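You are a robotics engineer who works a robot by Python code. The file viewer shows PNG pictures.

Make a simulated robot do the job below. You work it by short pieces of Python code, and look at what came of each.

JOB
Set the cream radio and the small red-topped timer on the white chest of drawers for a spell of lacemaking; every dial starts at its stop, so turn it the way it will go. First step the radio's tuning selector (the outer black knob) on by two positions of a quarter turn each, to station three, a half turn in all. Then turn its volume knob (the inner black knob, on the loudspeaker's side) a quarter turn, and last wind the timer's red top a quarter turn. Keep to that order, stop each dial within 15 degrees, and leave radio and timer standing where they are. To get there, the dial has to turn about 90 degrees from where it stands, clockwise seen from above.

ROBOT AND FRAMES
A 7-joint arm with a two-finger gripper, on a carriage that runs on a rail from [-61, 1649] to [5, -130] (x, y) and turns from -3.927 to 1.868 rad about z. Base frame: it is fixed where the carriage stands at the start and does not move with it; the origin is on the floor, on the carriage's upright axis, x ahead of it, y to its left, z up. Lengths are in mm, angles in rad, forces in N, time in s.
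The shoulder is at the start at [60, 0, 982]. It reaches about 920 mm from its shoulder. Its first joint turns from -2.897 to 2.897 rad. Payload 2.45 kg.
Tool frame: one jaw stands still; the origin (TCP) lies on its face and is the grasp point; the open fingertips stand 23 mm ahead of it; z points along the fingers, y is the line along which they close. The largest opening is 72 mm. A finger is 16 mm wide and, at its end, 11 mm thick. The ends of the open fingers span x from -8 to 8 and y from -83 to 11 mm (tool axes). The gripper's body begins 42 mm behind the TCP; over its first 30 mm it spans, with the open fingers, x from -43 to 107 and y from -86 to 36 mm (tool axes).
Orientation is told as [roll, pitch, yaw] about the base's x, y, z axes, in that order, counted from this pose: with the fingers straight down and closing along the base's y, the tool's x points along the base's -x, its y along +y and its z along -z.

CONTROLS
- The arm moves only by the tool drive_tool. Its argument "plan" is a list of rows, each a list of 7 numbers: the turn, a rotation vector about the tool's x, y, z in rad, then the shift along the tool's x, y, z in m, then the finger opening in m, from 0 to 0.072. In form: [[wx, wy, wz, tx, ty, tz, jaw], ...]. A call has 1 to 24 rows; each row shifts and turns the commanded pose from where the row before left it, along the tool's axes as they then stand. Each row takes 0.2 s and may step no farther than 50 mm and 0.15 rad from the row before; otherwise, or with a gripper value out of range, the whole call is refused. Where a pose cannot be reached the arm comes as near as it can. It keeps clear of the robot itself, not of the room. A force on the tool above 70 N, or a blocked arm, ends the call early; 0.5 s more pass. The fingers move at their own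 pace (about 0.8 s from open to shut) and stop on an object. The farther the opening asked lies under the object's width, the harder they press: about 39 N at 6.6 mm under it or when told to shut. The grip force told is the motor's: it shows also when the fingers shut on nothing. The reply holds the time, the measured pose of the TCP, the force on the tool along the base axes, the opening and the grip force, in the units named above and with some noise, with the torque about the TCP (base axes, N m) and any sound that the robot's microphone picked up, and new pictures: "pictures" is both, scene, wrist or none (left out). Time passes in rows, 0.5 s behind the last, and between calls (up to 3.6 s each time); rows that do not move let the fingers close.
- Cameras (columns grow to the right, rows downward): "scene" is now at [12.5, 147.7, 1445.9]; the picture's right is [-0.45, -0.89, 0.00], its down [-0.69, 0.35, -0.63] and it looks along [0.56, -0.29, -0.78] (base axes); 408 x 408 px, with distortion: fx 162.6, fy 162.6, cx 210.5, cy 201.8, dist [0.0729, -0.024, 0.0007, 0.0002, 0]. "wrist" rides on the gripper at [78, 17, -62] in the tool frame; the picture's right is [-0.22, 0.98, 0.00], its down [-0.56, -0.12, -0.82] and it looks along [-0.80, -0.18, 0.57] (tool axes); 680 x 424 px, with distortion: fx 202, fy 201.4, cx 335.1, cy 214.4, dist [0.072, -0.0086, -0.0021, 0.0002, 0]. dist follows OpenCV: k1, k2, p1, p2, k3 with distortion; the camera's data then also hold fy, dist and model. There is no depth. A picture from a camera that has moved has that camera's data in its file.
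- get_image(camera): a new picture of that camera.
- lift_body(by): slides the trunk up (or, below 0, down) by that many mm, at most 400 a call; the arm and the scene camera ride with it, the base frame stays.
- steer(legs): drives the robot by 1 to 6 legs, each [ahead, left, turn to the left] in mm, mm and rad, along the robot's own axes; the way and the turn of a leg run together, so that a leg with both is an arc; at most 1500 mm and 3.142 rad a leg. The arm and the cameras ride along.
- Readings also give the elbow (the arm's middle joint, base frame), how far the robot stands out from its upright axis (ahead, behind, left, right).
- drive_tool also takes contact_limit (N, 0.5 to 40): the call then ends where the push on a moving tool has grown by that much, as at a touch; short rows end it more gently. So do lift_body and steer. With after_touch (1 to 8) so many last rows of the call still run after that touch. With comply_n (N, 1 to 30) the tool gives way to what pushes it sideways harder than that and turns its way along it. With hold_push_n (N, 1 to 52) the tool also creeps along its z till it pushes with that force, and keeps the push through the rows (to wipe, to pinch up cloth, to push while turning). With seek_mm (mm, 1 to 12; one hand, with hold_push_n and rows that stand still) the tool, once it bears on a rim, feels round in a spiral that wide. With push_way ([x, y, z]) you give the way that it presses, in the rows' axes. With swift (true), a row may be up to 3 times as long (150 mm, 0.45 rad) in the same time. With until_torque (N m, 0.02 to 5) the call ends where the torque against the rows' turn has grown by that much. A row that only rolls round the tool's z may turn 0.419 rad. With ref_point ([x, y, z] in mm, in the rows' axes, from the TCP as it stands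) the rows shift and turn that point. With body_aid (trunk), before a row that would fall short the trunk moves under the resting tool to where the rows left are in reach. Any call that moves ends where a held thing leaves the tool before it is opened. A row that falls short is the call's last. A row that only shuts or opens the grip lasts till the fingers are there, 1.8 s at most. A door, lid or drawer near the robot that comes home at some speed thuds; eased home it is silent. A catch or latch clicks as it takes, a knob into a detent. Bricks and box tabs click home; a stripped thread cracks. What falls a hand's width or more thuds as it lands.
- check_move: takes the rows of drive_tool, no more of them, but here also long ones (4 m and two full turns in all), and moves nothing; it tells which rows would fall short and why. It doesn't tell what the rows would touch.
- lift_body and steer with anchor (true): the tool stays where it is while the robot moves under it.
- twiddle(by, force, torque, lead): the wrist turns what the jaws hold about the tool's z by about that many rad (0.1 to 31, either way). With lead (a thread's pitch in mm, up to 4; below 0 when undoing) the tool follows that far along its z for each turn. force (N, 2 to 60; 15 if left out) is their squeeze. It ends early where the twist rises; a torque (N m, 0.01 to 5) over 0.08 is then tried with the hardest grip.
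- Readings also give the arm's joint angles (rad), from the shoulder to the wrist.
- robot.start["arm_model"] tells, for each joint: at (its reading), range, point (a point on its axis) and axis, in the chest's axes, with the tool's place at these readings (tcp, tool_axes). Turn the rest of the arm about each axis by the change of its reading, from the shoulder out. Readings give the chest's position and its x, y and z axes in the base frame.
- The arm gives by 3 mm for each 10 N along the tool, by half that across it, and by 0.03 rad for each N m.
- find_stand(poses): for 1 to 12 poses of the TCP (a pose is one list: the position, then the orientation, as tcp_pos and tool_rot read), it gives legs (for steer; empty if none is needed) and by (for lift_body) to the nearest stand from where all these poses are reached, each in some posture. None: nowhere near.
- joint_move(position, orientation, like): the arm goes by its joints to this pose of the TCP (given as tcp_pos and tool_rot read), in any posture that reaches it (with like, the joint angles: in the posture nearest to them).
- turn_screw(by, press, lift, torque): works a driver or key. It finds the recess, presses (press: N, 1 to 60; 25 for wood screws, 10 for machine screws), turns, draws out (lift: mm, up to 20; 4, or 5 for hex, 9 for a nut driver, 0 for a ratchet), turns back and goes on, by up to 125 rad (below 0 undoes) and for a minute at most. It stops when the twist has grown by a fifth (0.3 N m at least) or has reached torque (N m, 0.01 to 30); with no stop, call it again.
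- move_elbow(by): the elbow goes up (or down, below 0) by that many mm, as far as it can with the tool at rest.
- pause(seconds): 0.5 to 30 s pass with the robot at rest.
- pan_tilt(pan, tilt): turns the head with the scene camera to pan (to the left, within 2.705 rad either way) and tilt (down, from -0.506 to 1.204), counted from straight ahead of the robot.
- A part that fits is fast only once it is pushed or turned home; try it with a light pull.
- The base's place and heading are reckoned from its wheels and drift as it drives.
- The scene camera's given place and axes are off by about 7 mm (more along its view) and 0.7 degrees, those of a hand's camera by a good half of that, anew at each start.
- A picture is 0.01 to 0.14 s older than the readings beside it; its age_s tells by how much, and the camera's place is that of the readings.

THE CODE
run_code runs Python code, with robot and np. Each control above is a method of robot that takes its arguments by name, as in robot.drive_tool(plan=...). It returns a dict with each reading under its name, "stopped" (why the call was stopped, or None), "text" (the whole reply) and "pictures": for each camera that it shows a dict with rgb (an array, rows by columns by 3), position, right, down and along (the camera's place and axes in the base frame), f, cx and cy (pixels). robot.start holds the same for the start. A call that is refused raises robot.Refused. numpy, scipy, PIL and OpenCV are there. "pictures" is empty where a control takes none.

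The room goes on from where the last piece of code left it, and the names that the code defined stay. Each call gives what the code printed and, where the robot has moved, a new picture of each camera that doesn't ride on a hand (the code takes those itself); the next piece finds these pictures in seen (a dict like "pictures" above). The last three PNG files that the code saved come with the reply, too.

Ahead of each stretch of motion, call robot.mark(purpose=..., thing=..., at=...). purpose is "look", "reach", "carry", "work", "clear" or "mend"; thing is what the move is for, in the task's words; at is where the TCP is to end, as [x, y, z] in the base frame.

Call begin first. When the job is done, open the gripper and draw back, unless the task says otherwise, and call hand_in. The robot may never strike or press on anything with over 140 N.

Request:
begin()

```text
The code runs in /workdir/runs/start0.
clock: 0.0
tcp_pos: [142.5, -401.9, 1062.7]
tool_rot: [0.001, -0.003, -0.002]
force: [0.5, -0.2, -0.1]
torque: [0.02, -0.01, 0.04]
width: 72.0
grip_force: 0.0
joint angles: [1.251, 0.183, -0.133, 1.915, -0.309, 1.227, -1.737]
elbow: [88.8, -107.4, 1372.6]
trunk travel left (down, up): [-465.0, 125.0]
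robot x, y, heading: [-0.7, -1.6, 0.0]
stands out: [219.0, 228.0, 1863.0, 488.0]
chest position: [-0.4, 0.2, 983.4]
chest axes: [[1.0, 0.0, 0.0], [0.0, 1.0, 0.0], [0.0, 0.0, 1.0]]
head pan, tilt: [-0.471, 0.887]
at 0 s; pictures: scene
```

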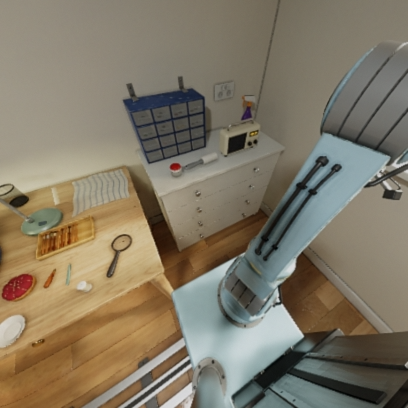

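```python
from PIL import Image
import cv2, json
s=robot.start
for k,v in s.items():
    if k not in('pictures',): print(k, v)
p=s['pictures']['scene']
print({k:v for k,v in p.items() if k!='rgb'})
im=Image.fromarray(p['rgb'])
im.crop((130,70,300,240)).resize((1190,1190),Image.LANCZOS).save('a.png')
w=robot.get_image(camera='wrist')
print(w.keys())
pw=w['pictures']['wrist']
print({k:v for k,v in pw.items() if k!='rgb'})
Image.fromarray(pw['rgb']).resize((1360,848),Image.LANCZOS).save('b.png')
```

```text
stopped None
text clock: 0.0
tcp_pos: [142.5, -401.9, 1062.7]
tool_rot: [0.001, -0.003, -0.002]
force: [0.5, -0.2, -0.1]
torque: [0.02, -0.01, 0.04]
width: 72.0
grip_force: 0.0
joint angles: [1.251, 0.183, -0.133, 1.915, -0.309, 1.227, -1.737]
elbow: [88.8, -107.4, 1372.6]
trunk travel left (down, up): [-465.0, 125.0]
robot x, y, heading: [-0.7, -1.6, 0.0]
stands out: [219.0, 228.0, 1863.0, 488.0]
chest position: [-0.4, 0.2, 983.4]
chest axes: [[1.0, 0.0, 0.0], [0.0, 1.0, 0.0], [0.0, 0.0, 1.0]]
head pan, tilt: [-0.471, 0.887]
clock 0.0
tcp_pos [142.5, -401.9, 1062.7]
tool_rot [0.001, -0.003, -0.002]
force [0.5, -0.2, -0.1]
torque [0.02, -0.01, 0.04]
width 72.0
grip_force 0.0
joint angles [1.251, 0.183, -0.133, 1.915, -0.309, 1.227, -1.737]
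elbow [88.8, -107.4, 1372.6]
trunk travel left (down, up) [-465.0, 125.0]
robot x, y, heading [-0.7, -1.6, 0.0]
stands out [219.0, 228.0, 1863.0, 488.0]
chest position [-0.4, 0.2, 983.4]
chest axes [[1.0, 0.0, 0.0], [0.0, 1.0, 0.0], [0.0, 0.0, 1.0]]
head pan, tilt [-0.471, 0.887]
arm_model {'at': [1.25192, 0.18396, -0.13317, 1.91532, -0.30945, 1.22662, -1.73643], 'range': [[-2.86234, 2.86234], [-1.46608, 2.05949], [-2.56563, 2.56563], [0.03491, 2.56563], [-2.86234, 2.86234], [-2.86234, 2.86234], [-3.00197, 3.00197]], 'point': [[60.0, 0.0, -168.4], [60.0, 0.0, 0.0], [67.0, -21.1, 119.7], [90.1, -107.5, 392.1], [110.0, -214.6, 373.0], [142.9, -402.3, 262.2], [143.0, -402.3, 192.2]], 'axis': [[0.0, 0.0, -1.0], [0.9496, 0.3135, 0.0], [0.0574, -0.1737, 0.9831], [0.9821, 0.1867, -0.0243], [0.1494, -0.8515, -0.5027], [0.8546, -0.1427, -0.4993], [0.0009, -0.0004, -1.0]], 'slides': [False, False, False, False, False, False, False], 'tcp': [143.1, -402.3, 80.6], 'tool_axes': [[-1.0, -0.0004, -0.0009], [-0.0004, 1.0, -0.0004], [0.0009, -0.0004, -1.0]]}
{'position': array([  12.5,  147.7, 1445.9]), 'right': array([-0.4534, -0.8913,  0.    ]), 'down': array([-0.6912,  0.3516, -0.6314]), 'along': array([ 0.5628, -0.2862, -0.7755]), 'f': 162.6, 'cx': 210.5, 'cy': 201.8, 'fy': 162.6, 'dist': array([ 0.0729, -0.024 ,  0.0007,  0.0002,  0.    ]), 'model': 'radial', 'age_s': 0.126}
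dict_keys(['stopped', 'text', 'taken', 'pictures'])
{'position': array([  66.7, -384.2, 1126.7]), 'right': array([ 2.172e-01,  9.761e-01, -6.000e-04]), 'down': array([ 0.5599, -0.124 ,  0.8192]), 'along': array([ 0.7995, -0.1783, -0.5734]), 'f': 202.0, 'cx': 335.1, 'cy': 214.4, 'fy': 201.4, 'dist': array([ 0.072 , -0.0086, -0.0021,  0.0002,  0.    ]), 'model': 'radial', 'age_s': 0.13}
at 0 s; pictures: a.png, b.png
```

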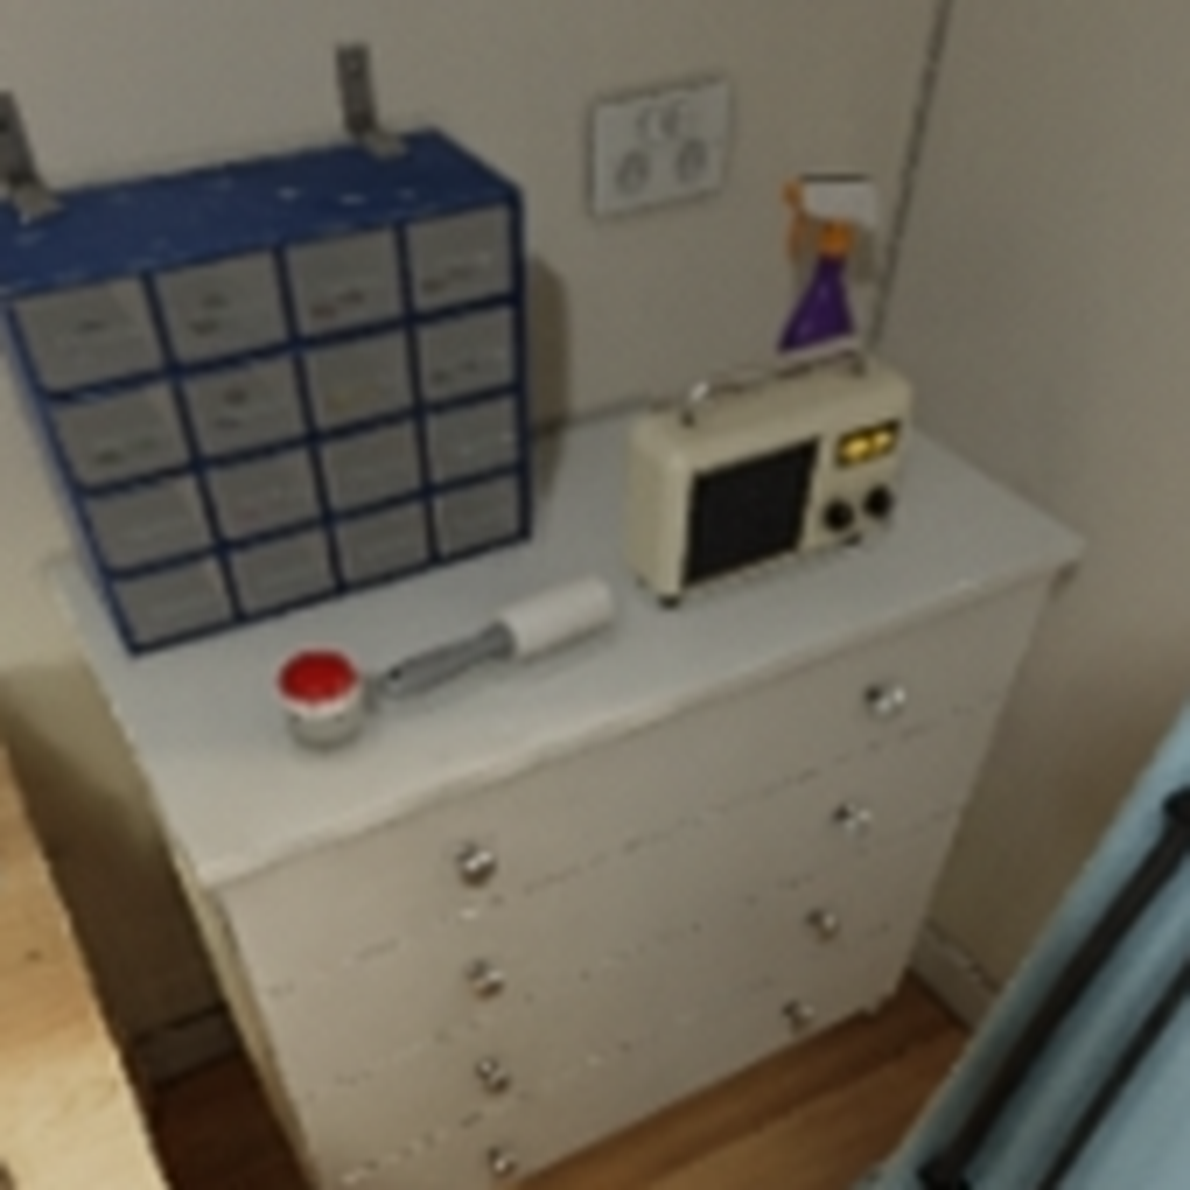

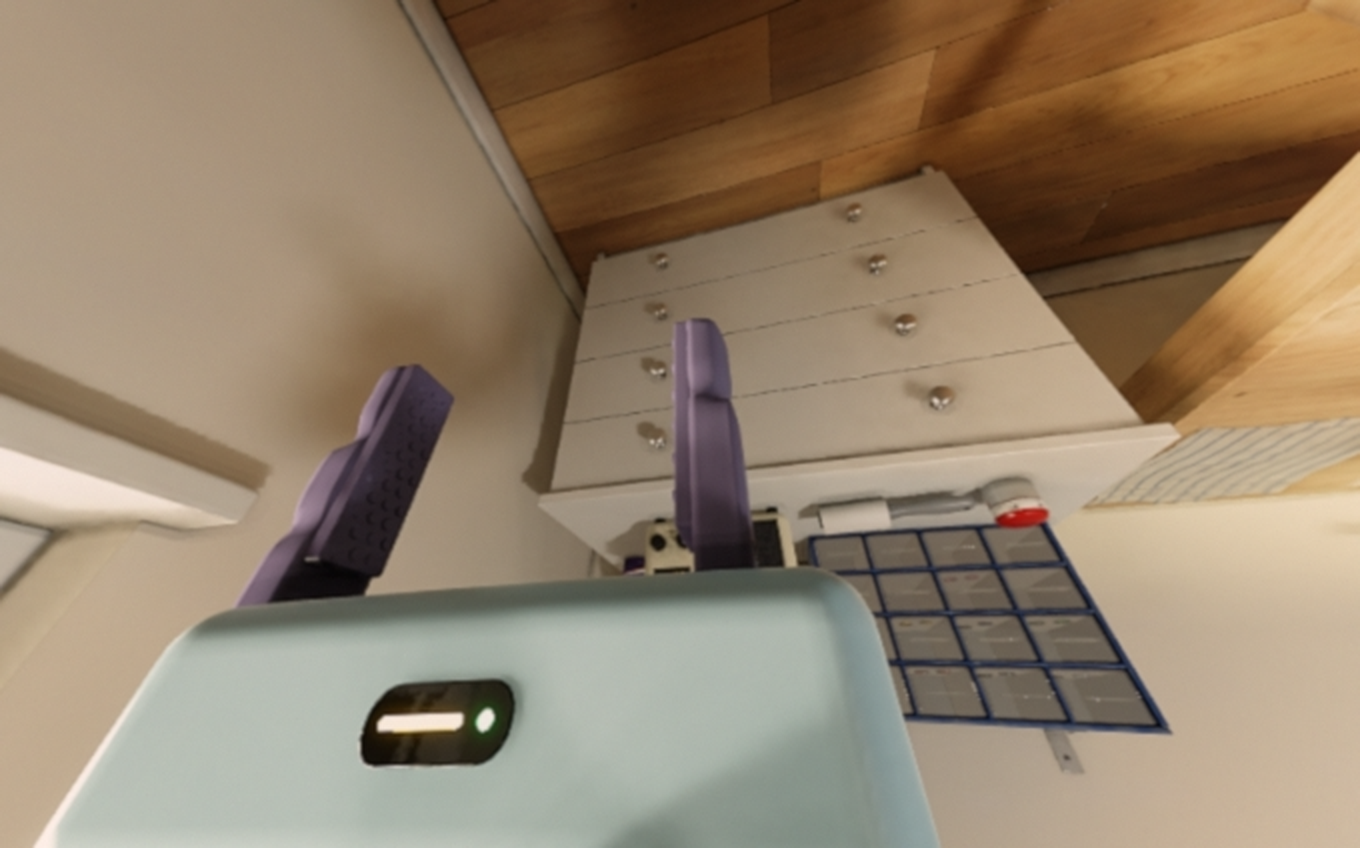

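```python
from scipy.spatial.transform import Rotation as Rot
def grab(cam,n=6):
    ims=[];ps=[]
    for i in range(n):
        p=robot.get_image(camera=cam)['pictures'][cam]; ims.append(p['rgb'].astype(float)); ps.append(p)
    p=dict(ps[-1]); p['rgb']=np.clip(np.mean(ims,0),0,255).round().astype(np.uint8)
    for k in('position','right','down','along'): p[k]=np.mean([np.array(q[k]) for q in ps],0)
    return p
def K(p): return np.array([[p['f'],0,p['cx']],[0,p['fy'],p['cy']],[0,0,1.]])
def ray(p,uv):
    x=cv2.undistortPointsIter(np.array([[uv]],float),K(p),np.array(p['dist'],float),None,None,(3,100,1e-9))[0,0]
    d=x[0]*np.array(p['right'])+x[1]*np.array(p['down'])+np.array(p['along'])
    return np.array(p['position'],float),d/np.linalg.norm(d)
def proj(p,X):
    X=np.atleast_2d(X)-p['position']
    c=np.stack([X@p['right'],X@p['down'],X@p['along']],1)
    return cv2.projectPoints(c.astype(float),np.zeros(3),np.zeros(3),K(p),np.array(p['dist'],float))[0][:,0]
def tri(*obs):
    A=np.zeros((3,3));b=np.zeros(3);rs=[]
    for p,uv in obs:
        o,d=ray(p,uv);M=np.eye(3)-np.outer(d,d);A+=M;b+=M@o;rs.append((o,M))
    X=np.linalg.solve(A,b)
    return X.round(1),[round(float(np.linalg.norm(M@(X-o))),1) for o,M in rs]
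def onplane(p,uv,n,d0):
    o,d=ray(p,uv);n=np.array(n,float);return o+d*(d0-n@o)/(n@d)
def crop(p,box,sc,name,grid=10,pts=None,gain=1.0):
    from PIL import ImageDraw
    x0,y0,x1,y1=box
    im=Image.fromarray(np.clip(255*(p['rgb']/255.)**(1/gain),0,255).astype(np.uint8)).crop(box).resize(((x1-x0)*sc,(y1-y0)*sc),Image.BICUBIC)
    d=ImageDraw.Draw(im)
    for x in range((x0//grid+1)*grid,x1,grid):
        X=(x-x0+.5)*sc; d.line([X,0,X,8],fill=(0,255,0)); d.text((X+2,8),str(x),fill=(0,255,0))
    for y in range((y0//grid+1)*grid,y1,grid):
        Y=(y-y0+.5)*sc; d.line([0,Y,8,Y],fill=(0,255,0)); d.text((10,Y-5),str(y),fill=(0,255,0))
    if pts is not None:
        for u,v in pts:
            X=(u-x0+.5)*sc;Y=(v-y0+.5)*sc; d.ellipse([X-2,Y-2,X+2,Y+2],fill=(0,255,255))
    im.save(name)
S0=grab('scene',10);W0=grab('wrist',10)
crop(S0,(210,110,290,170),14,'a.png',gain=1.3)
crop(W0,(260,200,600,380),4,'b.png',grid=20)
def s(u,v): return (130+u/7-.5,70+v/7-.5)
def w_(u,v): return (u/2-.5,v/2-.5)
for n,a,b in [('timer top',s(318,676),w_(1022,516)),('chest FL',s(205,885),w_(1178,432)),('chest FR',s(1085,543),w_(540,500)),('knobL',s(476,862),w_(940,399)),('knobR',s(884,698),w_(655,438)),('tune',s(880,502),w_(657,542)),('cab BL',s(133,655),w_(1047,524)),('cab BR',s(530,537),w_(810,537))]:
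    print(n,tri((S0,a),(W0,b)))
```

```text
timer top (array([747.2,  -6.1, 872.3]), [2.6, 2.6])
chest FL (array([631.2, 131. , 816.8]), [6.1, 6.1])
chest FR (array([ 685.5, -767.8,  800.8]), [3.1, 3.1])
knobL (array([645.1, -85.4, 715.8]), [2.6, 2.6])
knobR (array([ 679.3, -550.9,  697.2]), [4.0, 4.0])
tune (array([ 759. , -561.6,  867.8]), [6.6, 6.6])
cab BL (array([904.6, 112.2, 828.2]), [5.8, 5.8])
cab BR (array([ 928.9, -279.4,  818.8]), [6.0, 6.0])
at 0 s; pictures: a.png, b.png
```

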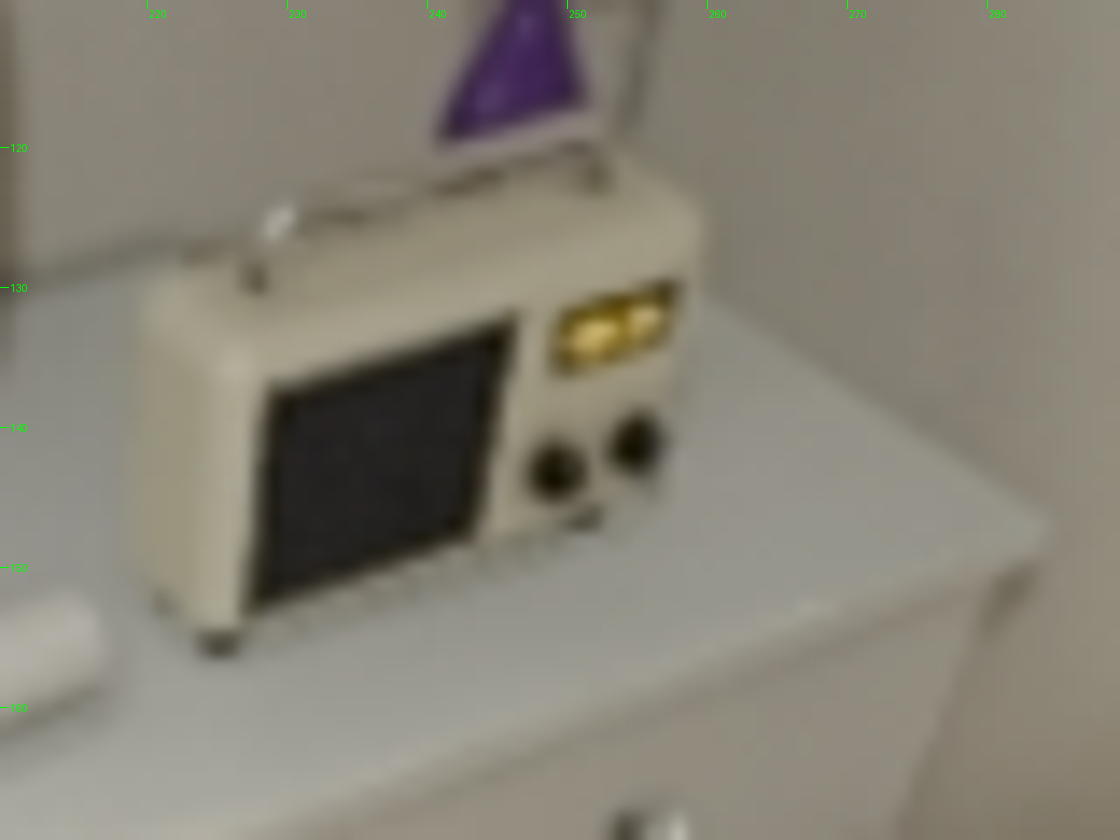

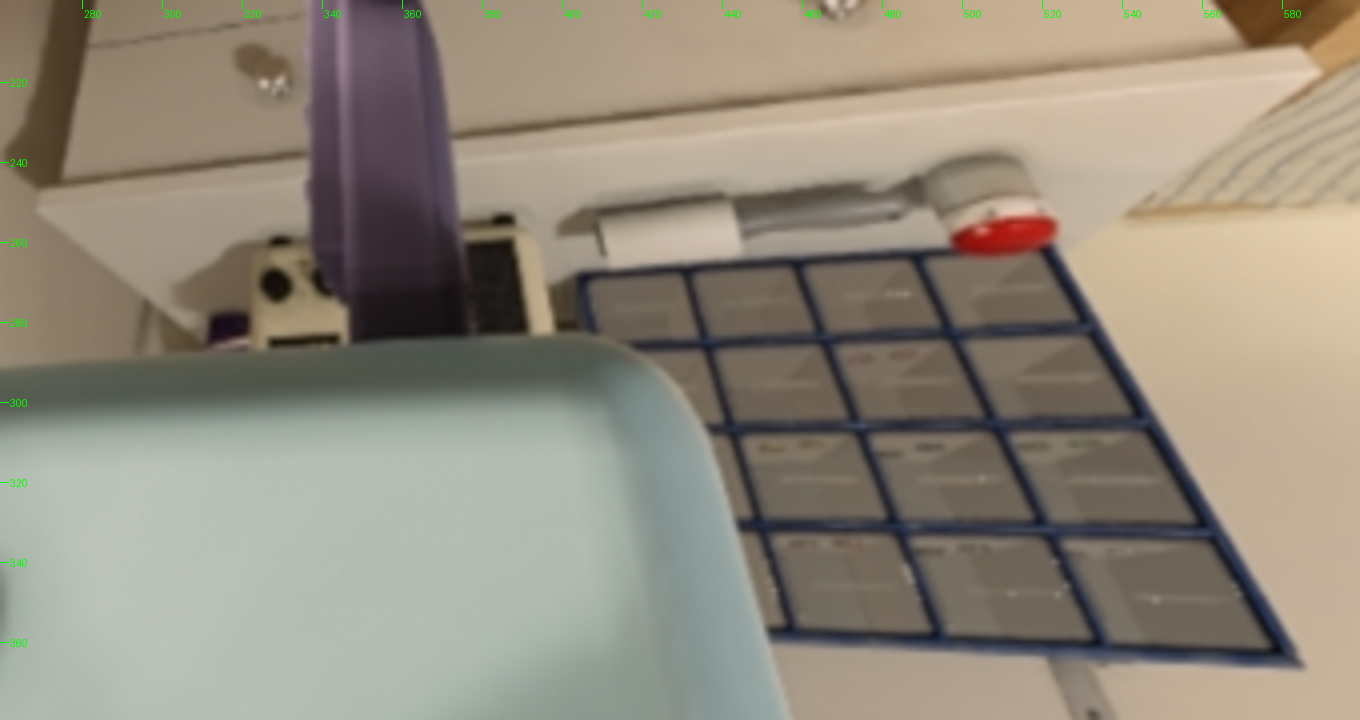

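```python
crop(W0,(305,240,415,295),12,'a.png',gain=1.3)
crop(S0,(155,145,225,205),16,'b.png',gain=1.2)
crop(W0,(480,225,540,275),18,'c.png',gain=1.0)
```

```text
at 0 s; pictures: a.png, b.png, c.png
```

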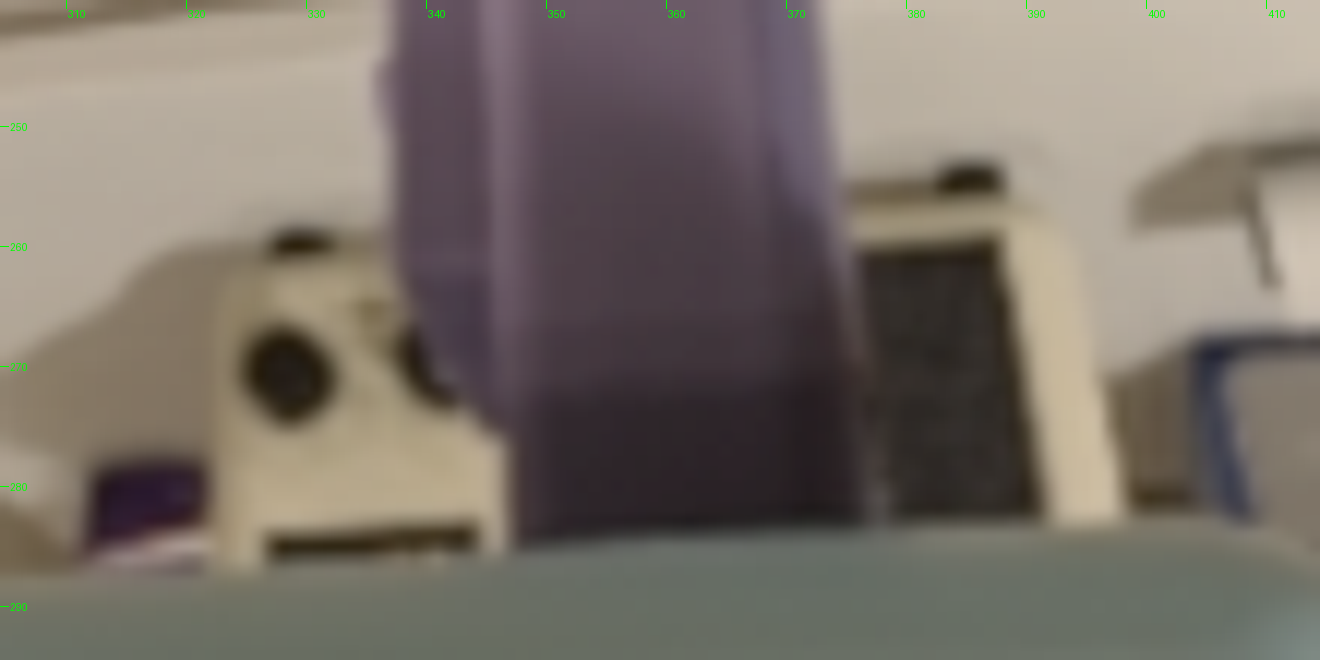

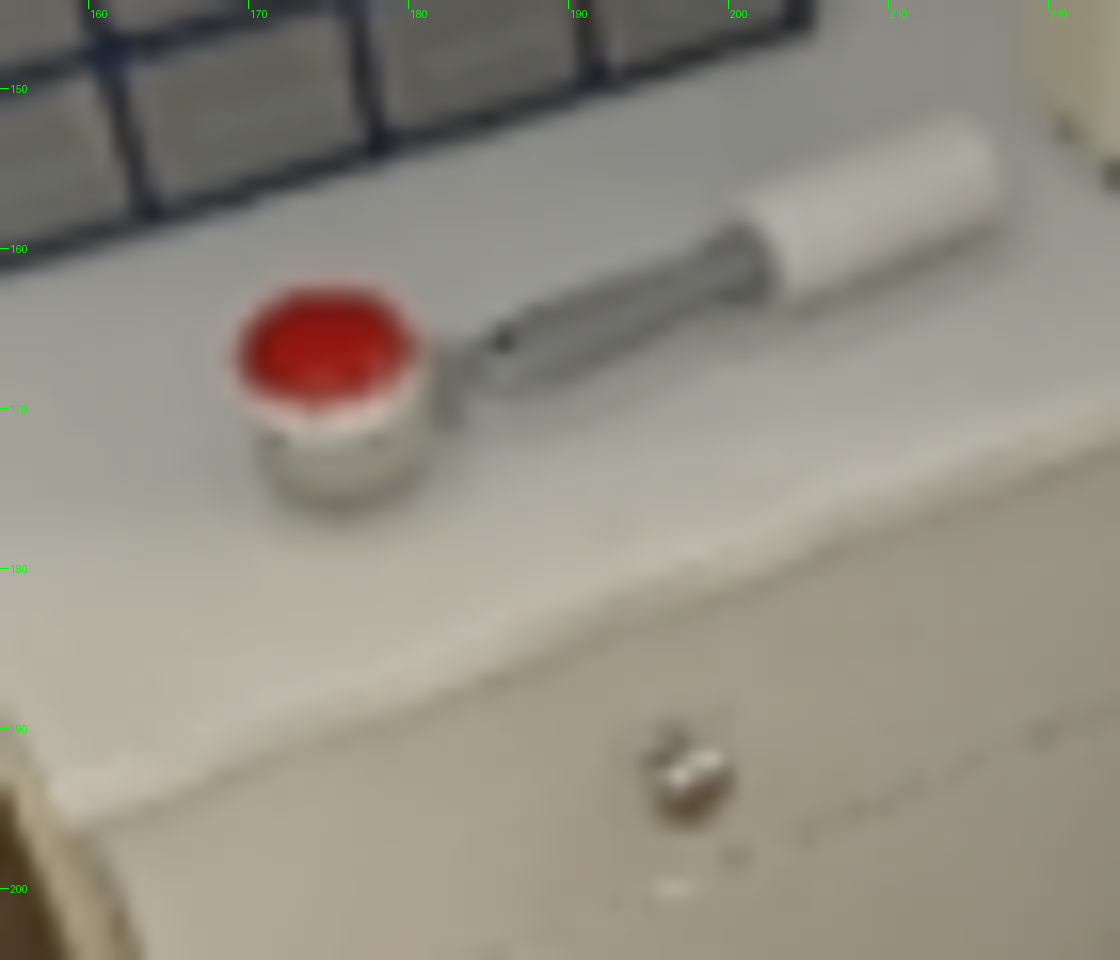

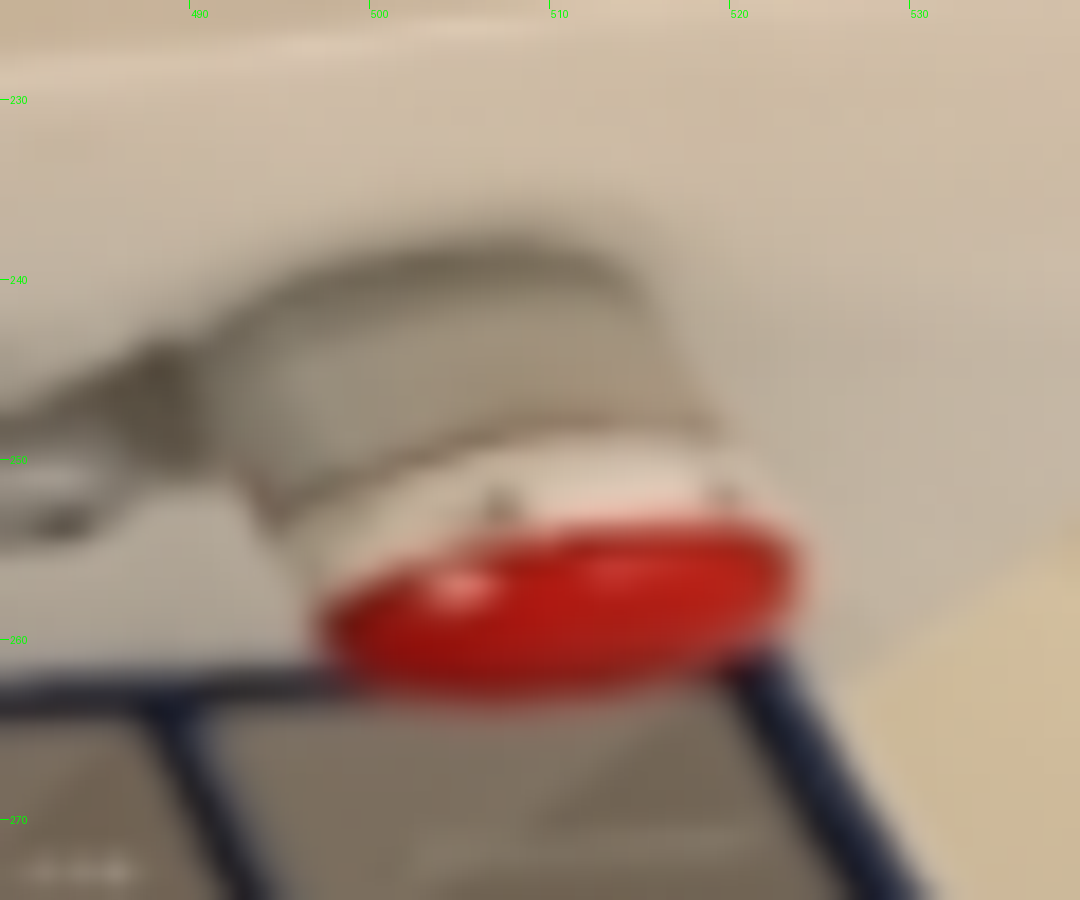

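```python
from scipy.optimize import least_squares
obs={'timer':(s(318,676),(510.6,258.3)),'FL':((157.7,194.5),(589.5,217.5)),'FR':((284.3,146.8),(268.7,251.3)),
'kL':((197.5,193),(469.5,199)),'kR':((255.8,169.3),(327.5,220)),'kL2':(s(485,977),w_(904,324)),'kR2':(s(851,818),w_(657,370)),'kL3':(s(492,1075),w_(877,264)),'kR3':(s(822,922),w_(659,311)),'kL4':(s(502,1162),w_(854,212)),'kR4':(s(797,1015),w_(661,261)),
'tune':((254.9,141.3),(328.5,270.8)),'vol':((249.3,143.1),(341.3,269.5)),'footL':((225,155.5),(385.3,254.3)),'footR':((251.3,146.6),(329.7,259.7)),'spkBL':((226.8,153.4),(387.7,259.2)),'dispBR':((257.2,133.6),(326.5,284.2)),'dispBL':((249,136.4),(344.5,283.2)),
'cabBL':(s(133,655),(523,261.3)),'cabBR':((205,146.3),(403.7,267.5)),'cabTL':(s(0,292),(585.3,365.5))}
def adj(p,x):
    q=dict(p);R=Rot.from_rotvec(x[3:6]).as_matrix();q['position']=p['position']+x[:3]
    for k in('right','down','along'):q[k]=R@p[k]
    return q
names=list(obs)
X0=np.array([tri((S0,a),(W0,b))[0] for a,b in obs.values()])
def res(x):
    A=adj(S0,x[:6]);B=adj(W0,x[6:12]);X=x[12:].reshape(-1,3);P=dict(zip(names,X))
    r=[(proj(A,X)-np.array([o[0] for o in obs.values()])).ravel()/.5,(proj(B,X)-np.array([o[1] for o in obs.values()])).ravel()/.6,x[:3]/5,x[3:6]/.008,x[6:9]/3,x[9:12]/.005]
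    hz=[('FL','FR'),('kL','kR'),('kL2','kR2'),('kL3','kR3'),('kL4','kR4'),('footL','footR'),('cabBL','cabBR'),('FL','cabBL'),('tune','vol')]
    r.append([(P[a][2]-P[b][2])/1.5 for a,b in hz])
    for a,b in[('kL','kL2'),('kL','kL3'),('kL','kL4'),('kR','kR2'),('kR','kR3'),('kR','kR4'),('cabBL','cabTL')]: r.append((P[a]-P[b])[:2]/1.5)
    return np.concatenate(r)
o=least_squares(res,np.r_[np.zeros(12),X0.ravel()],loss='soft_l1')
print(o.cost,o.x[:12].round(4))
for n,X in zip(names,o.x[12:].reshape(-1,3)):print(n,X.round(0))
am=robot.start['arm_model']
q0=np.array(am['at']);PT=np.array(am['point']);AX=np.array(am['axis']);AX/=np.linalg.norm(AX,axis=1)[:,None];RG=np.array(am['range'])
def fk(q):
    R=np.eye(3);t=np.zeros(3);pts=[]
    for i in range(7):
        pts.append(R@PT[i]+t)
        Ri=Rot.from_rotvec(AX[i]*(q[i]-q0[i])).as_matrix()
        t=R@(PT[i]-Ri@PT[i])+t;R=R@Ri
    return R@np.array(am['tcp'])+t,R@np.array(am['tool_axes']).T,np.array(pts)
RB=np.diag([-1.,1,-1])
def rpy2R(r): return Rot.from_euler('xyz',r).as_matrix()@RB
def R2rpy(R): return Rot.from_matrix(R@RB.T).as_euler('xyz')
print(fk(q0)[:2])
```

```text
9.556425048313073 [-3.2319e+00 -2.7059e+00  4.3553e+00 -7.6000e-03  8.0000e-04 -7.0000e-03
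  1.0334e+00  8.9390e-01 -1.2863e+00 -4.3000e-03  5.0000e-04  5.0000e-04]
timer [735. -16. 879.]
FL [629. 121. 827.]
FR [ 657. -752.  827.]
kL [632. -95. 726.]
kR [ 648. -543.  726.]
kL2 [632. -95. 557.]
kR2 [ 648. -543.  558.]
kL3 [632. -94. 380.]
kR3 [ 648. -543.  379.]
kL4 [631. -94. 185.]
kR4 [ 648. -543.  185.]
tune [ 737. -556.  882.]
vol [ 735. -511.  882.]
footL [ 761. -356.  828.]
footR [ 765. -561.  829.]
spkBL [ 740. -352.  855.]
dispBR [ 742. -564.  927.]
dispBL [ 740. -502.  927.]
cabBL [896. 103. 828.]
cabBR [ 910. -287.  828.]
cabTL [ 896.  103. 1116.]
(array([ 143.1, -402.3,   80.6]), array([[-1.e+00, -4.e-04,  9.e-04],
       [-4.e-04,  1.e+00, -4.e-04],
       [-9.e-04, -4.e-04, -1.e+00]]))
at 0 s; pictures: none, as the robot has not moved
```

```python
Rt0=rpy2R(robot.start['tool_rot']);Pt0=np.array(robot.start['tcp_pos'])
def totool(p,Rt,Pt):
    q=dict(p);q['position']=Rt.T@(p['position']-Pt)
    for k in('right','down','along'):q[k]=Rt.T@p[k]
    return q
WT=totool(W0,Rt0,Pt0)
print({k:WT[k].round(3) for k in('position','right','down','along')})
for uv in [(85,320),(100,309),(250,294),(405,284),(425,293)]: print(uv,onplane(WT,uv,[0,0,1],-42).round(1))
# wall and sill
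for uv in [(200,0),(290,160)]: print('skirt',onplane(W0,uv,[0,0,1],60).round(0))
for uv in [(128,246),(118,261),(0,195),(0,230),(132,235),(0,175)]: print('sill on wall',onplane(W0,uv,[0.037,-1,0],800).round(0), onplane(W0,uv,[0.037,-1,0],740).round(0))
def Rknob(th,phi,yaw=0.03):
    R0=np.array([[np.sin(th),0,np.cos(th)],[0,-1,0],[np.cos(th),0,-np.sin(th)]])
    return Rot.from_euler('z',yaw).as_matrix()@Rot.from_euler('x',phi).as_matrix()@R0
def ik(P,R,qi,base=(5,-130,0),zc=983.4,w=0.02):
    Rb=Rot.from_euler('z',base[2]).as_matrix();Pl=Rb.T@(np.array(P)-[base[0],base[1],zc]);Rl=Rb.T@R
    def f(q):
        p,r,_=fk(q);return np.r_[(p-Pl)/100,Rot.from_matrix(r@Rl.T).as_rotvec()*3,w*(q-qi)]
    o=least_squares(f,np.clip(qi,RG[:,0]+1e-3,RG[:,1]-1e-3),bounds=(RG[:,0],RG[:,1]))
    p,r,pts=fk(o.x);return o.x,np.linalg.norm(o.fun[:6]),(pts@Rb.T+[base[0],base[1],zc])
d2r=np.pi/180
G=np.array([742,-556,882.]);g=np.array([0,-13.5,16])
poses=[]
for Gk in (G,G+[-1.5,45,0]):
  for phi in(-32,13,58):
    R=Rknob(25*d2r,phi*d2r);poses.append(list(Gk-R@g)+list(R2rpy(R)))
for yaw in (0.8,-0.8): poses.append([735,15,885,0,0,yaw])
print(np.round(poses,2))
print(robot.find_stand(poses=[[float(a) for a in p] for p in poses])['text'])
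rng=np.random.default_rng(0)
for base in[(5,-130,0),(5,-130,-.4)]:
  print(base)
  for qi in [[.7,1,0,.8,2,1,1],[.7,1,0,.8,-2,1,-1],[.7,1,0,.8,1,-1,2],[.7,1,0,.8,-1,-1,-2],[.7,1,0,.8,-1,1,-2],[.7,1,0,.8,1,1,2]]:
    q=np.array(qi,float);print(' start',qi)
    for p in poses[:3]:
        q,e,pts=ik(p[:3],rpy2R(p[3:]),q,base);print('   ',q.round(2),round(e,3),pts[3].round(0))
```

```text
{'position': array([ 75.643,  17.613, -64.21 ]), 'right': array([-0.215,  0.977,  0.002]), 'down': array([-0.563, -0.122, -0.818]), 'along': array([-0.798, -0.177,  0.576])}
(85, 320) [ -28.3 -152.1  -42. ]
(100, 309) [  -8.2 -114.8  -42. ]
(250, 294) [ -4.4 -36.5 -42. ]
(405, 284) [ -3.7  26.1 -42. ]
(425, 293) [-17.6  34.6 -42. ]
skirt [ 158. -895.   60.]
skirt [ 877. -870.   60.]
sill on wall [ 305. -789.  967.] [ 271. -730.  990.]
sill on wall [ 306. -789.  993.] [ 271. -730. 1012.]
sill on wall [ 176. -793.  965.] [ 160. -734.  988.]
sill on wall [ 196. -793.  999.] [ 177. -733. 1017.]
sill on wall [ 301. -789.  949.] [ 267. -730.  974.]
sill on wall [ 164. -794.  945.] [ 150. -734.  971.]
[[ 7.2774e+02 -5.6430e+02  8.9489e+02  9.8000e-01  8.8000e-01 -2.2600e+00]
 [ 7.2795e+02 -5.7110e+02  8.8555e+02 -5.0000e-01  1.0800e+00  2.7200e+00]
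 [ 7.2789e+02 -5.6932e+02  8.7413e+02 -1.3100e+00  5.0000e-01  2.1000e+00]
 [ 7.2624e+02 -5.1930e+02  8.9489e+02  9.8000e-01  8.8000e-01 -2.2600e+00]
 [ 7.2645e+02 -5.2610e+02  8.8555e+02 -5.0000e-01  1.0800e+00  2.7200e+00]
 [ 7.2639e+02 -5.2432e+02  8.7413e+02 -1.3100e+00  5.0000e-01  2.1000e+00]
 [ 7.3500e+02  1.5000e+01  8.8500e+02  0.0000e+00  0.0000e+00  8.0000e-01]
 [ 7.3500e+02  1.5000e+01  8.8500e+02  0.0000e+00  0.0000e+00 -8.0000e-01]]
legs: None
by: None
(5, -130, 0)
 start [0.7, 1, 0, 0.8, 2, 1, 1]
    [ 0.49  1.08 -0.36  1.26  2.05  0.82  0.1 ] 0.0 [ 390. -319. 1142.]
    [ 0.57  1.21 -0.44  0.98  1.55  1.17  1.13] 0.001 [ 387. -354. 1095.]
    [ 0.68  1.4  -0.41  0.64  1.45  1.53  1.8 ] 0.0 [ 371. -398. 1016.]
 start [0.7, 1, 0, 0.8, -2, 1, -1]
    [ 1.15  1.31  1.05  1.26 -2.86  0.18 -2.05] 0.001 [ 258. -479. 1068.]
    [ 1.08  1.32  0.88  0.98 -2.57 -0.48 -1.19] 0.001 [ 280. -468. 1061.]
    [ 1.03  1.5   0.96  0.65 -2.37 -1.01 -0.44] 0.001 [ 302. -462.  990.]
 start [0.7, 1, 0, 0.8, 1, -1, 2]
    [ 1.13  1.28  0.98  1.26  0.1  -0.17  1.51] 0.001 [ 263. -473. 1079.]
    [1.1  1.34 0.94 0.98 0.21 0.47 1.78] 0.0 [ 276. -472. 1054.]
    [1.02 1.5  0.93 0.64 0.26 1.02 2.15] 0.0 [ 303. -461.  991.]
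 start [0.7, 1, 0, 0.8, -1, -1, -2]
    [ 0.5   1.08 -0.33  1.26 -0.68 -0.8  -2.64] 0.0 [ 387. -322. 1143.]
    [ 0.63  1.19 -0.27  0.98 -1.11 -1.07 -1.43] 0.001 [ 373. -369. 1102.]
    [ 0.77  1.38 -0.08  0.65 -1.16 -1.38 -0.52] 0.001 [ 354. -415. 1023.]
 start [0.7, 1, 0, 0.8, -1, 1, -2]
    [ 0.72  1.06  0.09  1.26 -0.81 -0.58 -2.96] 0.001 [ 346. -374. 1150.]
    [ 0.74  1.17 -0.02  0.98 -1.35 -0.92 -1.49] 0.001 [ 351. -393. 1106.]
    [ 0.83  1.38  0.13  0.65 -1.39 -1.29 -0.55] 0.001 [ 342. -427. 1022.]
 start [0.7, 1, 0, 0.8, 1, 1, 2]
    [ 0.41  1.12 -0.51  1.26  2.06  0.9   0.16] 0.001 [ 404. -300. 1132.]
    [ 0.52  1.23 -0.56  0.98  1.61  1.23  1.13] 0.0 [ 396. -344. 1088.]
    [ 0.66  1.42 -0.51  0.64  1.52  1.57  1.8 ] 0.0 [ 375. -393. 1013.]
(5, -130, -0.4)
 start [0.7, 1, 0, 0.8, 2, 1, 1]
    [ 0.09  1.05 -0.28  1.31  2.11  0.77  0.01] 0.0 [ 382. -337. 1153.]
    [ 0.15  1.16 -0.37  1.07  1.55  1.1   1.08] 0.001 [ 382. -369. 1112.]
    [ 0.26  1.34 -0.32  0.79  1.42  1.48  1.73] 0.0 [ 372. -409. 1043.]
 start [0.7, 1, 0, 0.8, -2, 1, -1]
    [ 0.74  1.31  1.07  1.31 -2.86  0.25 -2.09] 0.001 [ 256. -501. 1069.]
    [ 0.68  1.3   0.89  1.07 -2.54 -0.4  -1.26] 0.001 [ 274. -489. 1070.]
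    [ 0.65  1.46  0.95  0.79 -2.34 -0.9  -0.54] 0.001 [ 289. -490. 1005.]
 start [0.7, 1, 0, 0.8, 1, -1, 2]
    [ 0.7   1.25  0.95  1.31  0.08 -0.24  1.6 ] 0.001 [ 265. -489. 1090.]
    [0.7  1.33 0.97 1.07 0.21 0.38 1.82] 0.0 [ 269. -495. 1060.]
    [0.66 1.47 0.98 0.79 0.29 0.89 2.15] 0.0 [ 288. -491. 1003.]
 start [0.7, 1, 0, 0.8, -1, -1, -2]
    [ 0.09  1.05 -0.27  1.31 -0.64 -0.77 -2.74] 0.0 [ 381. -338. 1154.]
    [ 0.22  1.14 -0.22  1.07 -1.12 -1.01 -1.52] 0.001 [ 369. -384. 1117.]
    [ 0.36  1.32 -0.01  0.79 -1.19 -1.32 -0.64] 0.001 [ 351. -432. 1048.]
 start [0.7, 1, 0, 0.8, -1, 1, -2]
    [ 0.26  1.03  0.04  1.31 -0.7  -0.61 -3.  ] 0.001 [ 351. -379. 1159.]
    [ 0.31  1.13 -0.03  1.07 -1.29 -0.9  -1.57] 0.001 [ 352. -403. 1120.]
    [ 0.41  1.32  0.14  0.79 -1.35 -1.25 -0.66] 0.001 [ 341. -442. 1047.]
 start [0.7, 1, 0, 0.8, 1, 1, 2]
    [-0.02  1.09 -0.5   1.31  2.11  0.88  0.11] 0.001 [ 402. -309. 1141.]
    [ 0.09  1.19 -0.52  1.07  1.63  1.2   1.08] 0.0 [ 395. -353. 1103.]
    [ 0.21  1.35 -0.46  0.79  1.51  1.55  1.72] 0.0 [ 381. -400. 1037.]
at 0 s; pictures: scene
```

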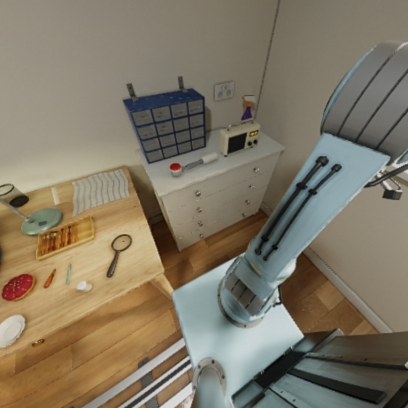

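```python
fl=lambda P:[[float(a) for a in p] for p in P]
for idx in([0],[1],[2],[0,1,2],[3,4,5],[0,1,2,3,4,5],[6],[7],[6,7],[0,1,3,4,5,6,7]):
    print(idx,robot.find_stand(poses=fl([poses[i] for i in idx]))['text'].replace('\n',' '))
```

```text
[0] legs: [[4.7, -127.4, 0.0]] by: 0.0
[1] legs: [[4.7, -127.4, 0.0]] by: 0.0
[2] legs: None by: None
[0, 1, 2] legs: None by: None
[3, 4, 5] legs: [[4.7, -127.4, 0.0], [0.0, 0.0, -0.262]] by: 0.0
[0, 1, 2, 3, 4, 5] legs: None by: None
[6] legs: [] by: 0.0
[7] legs: [] by: 0.0
[6, 7] legs: [] by: 100.0
[0, 1, 3, 4, 5, 6, 7] legs: [[4.7, -127.4, 0.0]] by: 0.0
at 0 s; pictures: scene
```

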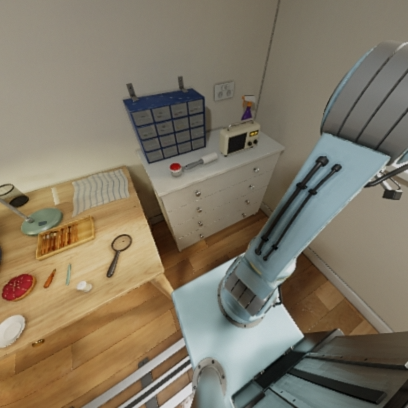

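```python
def rows_between(P0,R0,seq):
    rows=[]
    for P,R,j in seq:
        w=Rot.from_matrix(R0.T@R).as_rotvec();t=R0.T@(np.array(P)-P0)/1000
        rows.append([float(a) for a in np.r_[w,t,j/1000]]);P0,R0=np.array(P),R
    return rows
def interp(P0,R0,P1,R1,ss):
    w=Rot.from_matrix(R0.T@R1).as_rotvec()
    return [(P0+(P1-P0)*a,R0@Rot.from_rotvec(w*a).as_matrix()) for a in ss]
def kpose(G,th,phi,g,yaw=0.03):
    R=Rknob(th*d2r,phi*d2r,yaw);return G-R@g,R
for h in(0,-.3,-.5):
    Rb=Rot.from_euler('z',h).as_matrix();b=np.array([5,-129,0])
    L=lambda P,R:(Rb.T@(P-b),Rb.T@R)
    P1,R1=kpose(G,25,-32,g);Ppre=P1-130*R1[:,2]
    seq=interp(Pt0,Rt0,*L(Ppre,R1),np.linspace(0,1,7)[1:])+[L(*kpose(G,25,f,g)) for f in(-32,-10,13,35,47,58)]
    r=robot.check_move(plan=rows_between(Pt0,Rt0,[(P,R,40) for P,R in seq]))
    print(h,r['text'])
    r=robot.check_move(plan=rows_between(Pt0,Rt0,[(P,R,40) for P,R in interp(Pt0,Rt0,*L(np.array([735,15,885.]),rpy2R([0,0,0])),np.linspace(0,1,7)[1:])]))
    print(h,'timer',r['text'])
print(Rot.from_matrix(R1@Rt0.T).as_rotvec())
```

```text
0 every row is in reach
0 timer every row is in reach
-0.3 every row is in reach
-0.3 timer every row is in reach
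-0.5 every row is in reach
-0.5 timer every row is in reach
[ 1.48664107 -0.64102328 -2.30515981]
at 0 s; pictures: scene
```

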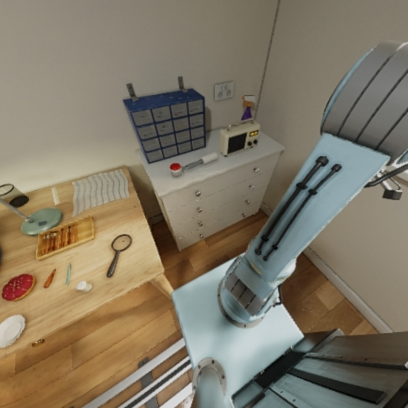

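```python
P1,R1=kpose(G,25,-32,g);Ppre=P1-130*R1[:,2]
robot.mark(purpose='reach',thing="radio's tuning selector",at=[float(a) for a in P1])
r=robot.steer(legs=[[4.7,-127.4,0.0],[0,0,-0.3]])
print(r['text'])
S1=grab('scene',8);W1=grab('wrist',8);r1=r
Image.fromarray(W1['rgb']).resize((1360,848),Image.LANCZOS).save('b.png')
crop(S1,(100,60,280,240),6,'a.png',gain=1.2)
```

```text
clock: 2.1
tcp_pos: [19.4, -553.7, 1062.5]
tool_rot: [-0.001, -0.001, -0.306]
force: [-0.8, 0.0, 0.3]
torque: [-0.01, -0.02, 0.0]
width: 72.0
grip_force: 0.1
joint angles: [1.253, 0.185, -0.133, 1.915, -0.307, 1.227, -1.738]
elbow: [59.4, -256.3, 1372.3]
trunk travel left (down, up): [-465.0, 125.0]
robot x, y, heading: [5.1, -120.3, -0.311]
stands out: [218.0, 781.0, 1913.0, 489.0]
chest position: [4.8, -126.4, 980.9]
chest axes: [[0.9537, -0.3007, 0.0002], [0.3007, 0.9537, 0.0001], [-0.0002, -0.0001, 1.0]]
head pan, tilt: [-0.471, 0.887]
at 2 s; pictures: scene, b.png, a.png
```

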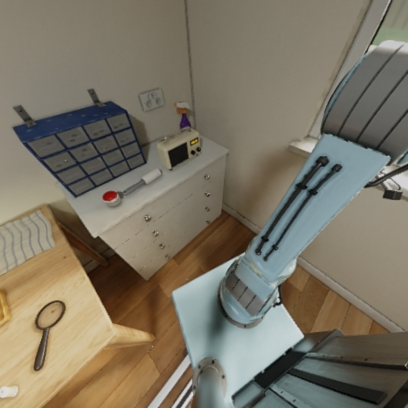

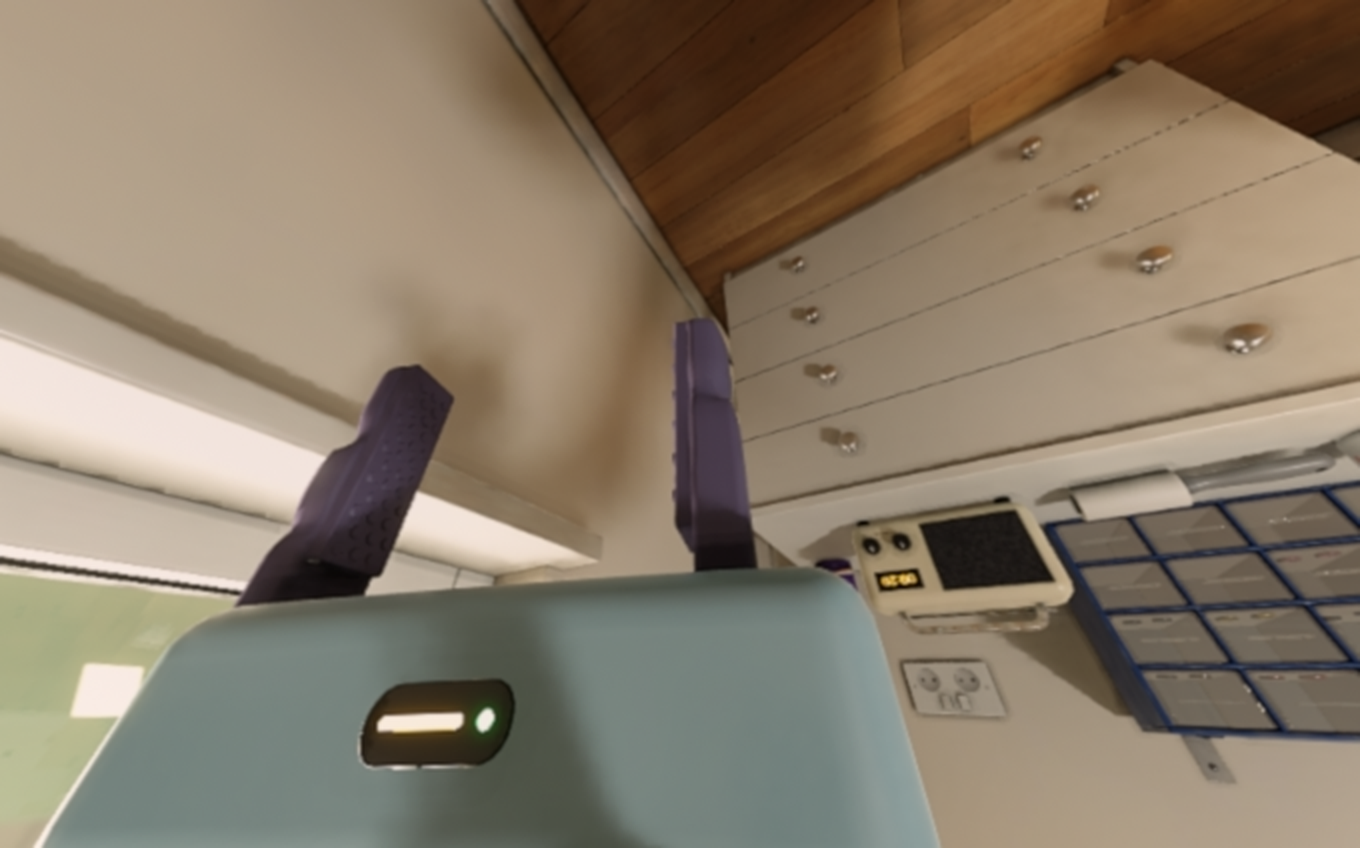

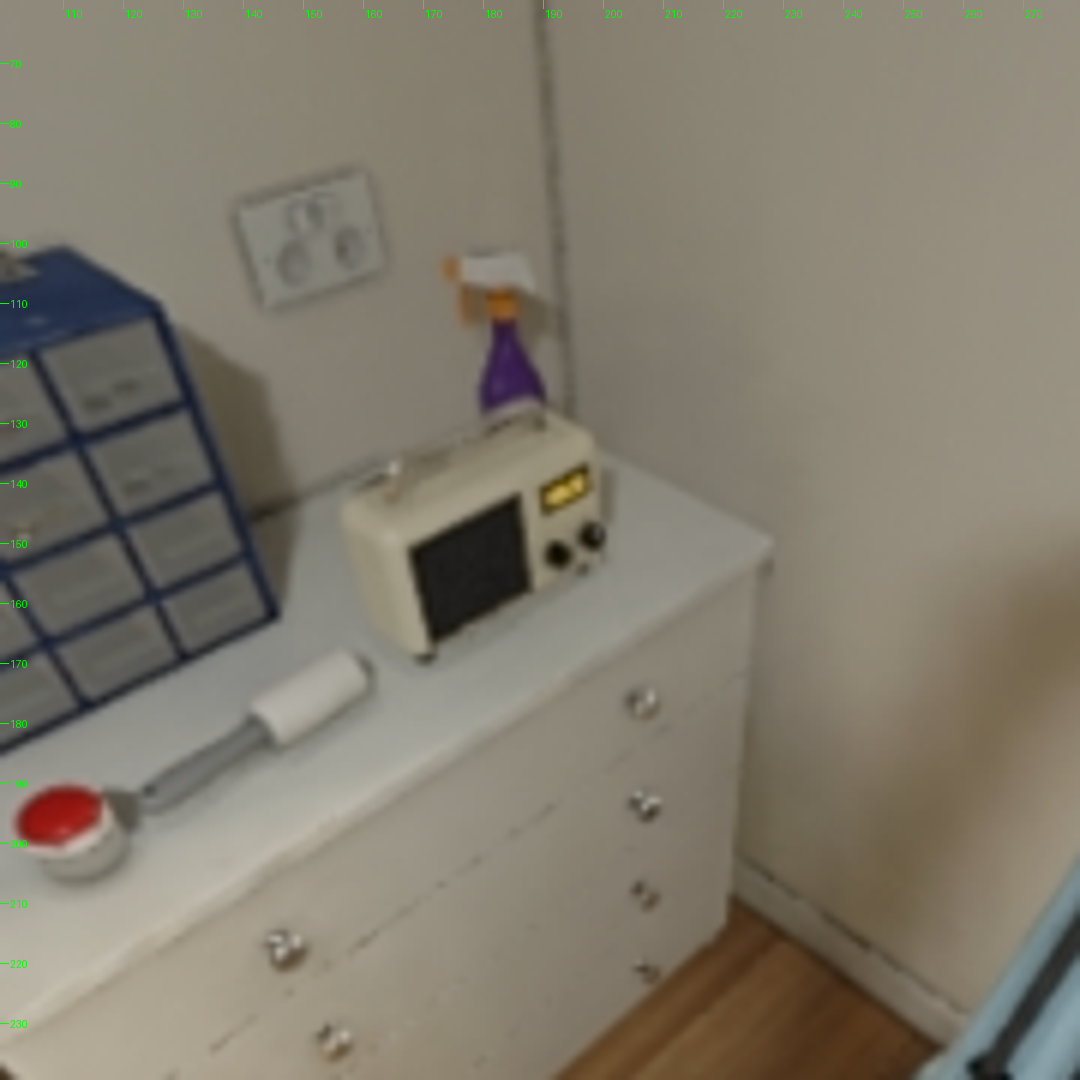

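```python
crop(W1,(415,240,545,325),10,'a.png',gain=1.2)
crop(S1,(150,120,235,180),14,'b.png',gain=1.2)
print('sill',tri((W0,(128,246)),(W1,(300.5,278))), tri((W0,(132,235)),(W1,(300.5,268))))
```

```text
sill (array([ 323.7, -820.1,  964.2]), [8.9, 8.9]) (array([ 319.3, -819.9,  943. ]), [7.5, 7.5])
at 2 s; pictures: a.png, b.png
```

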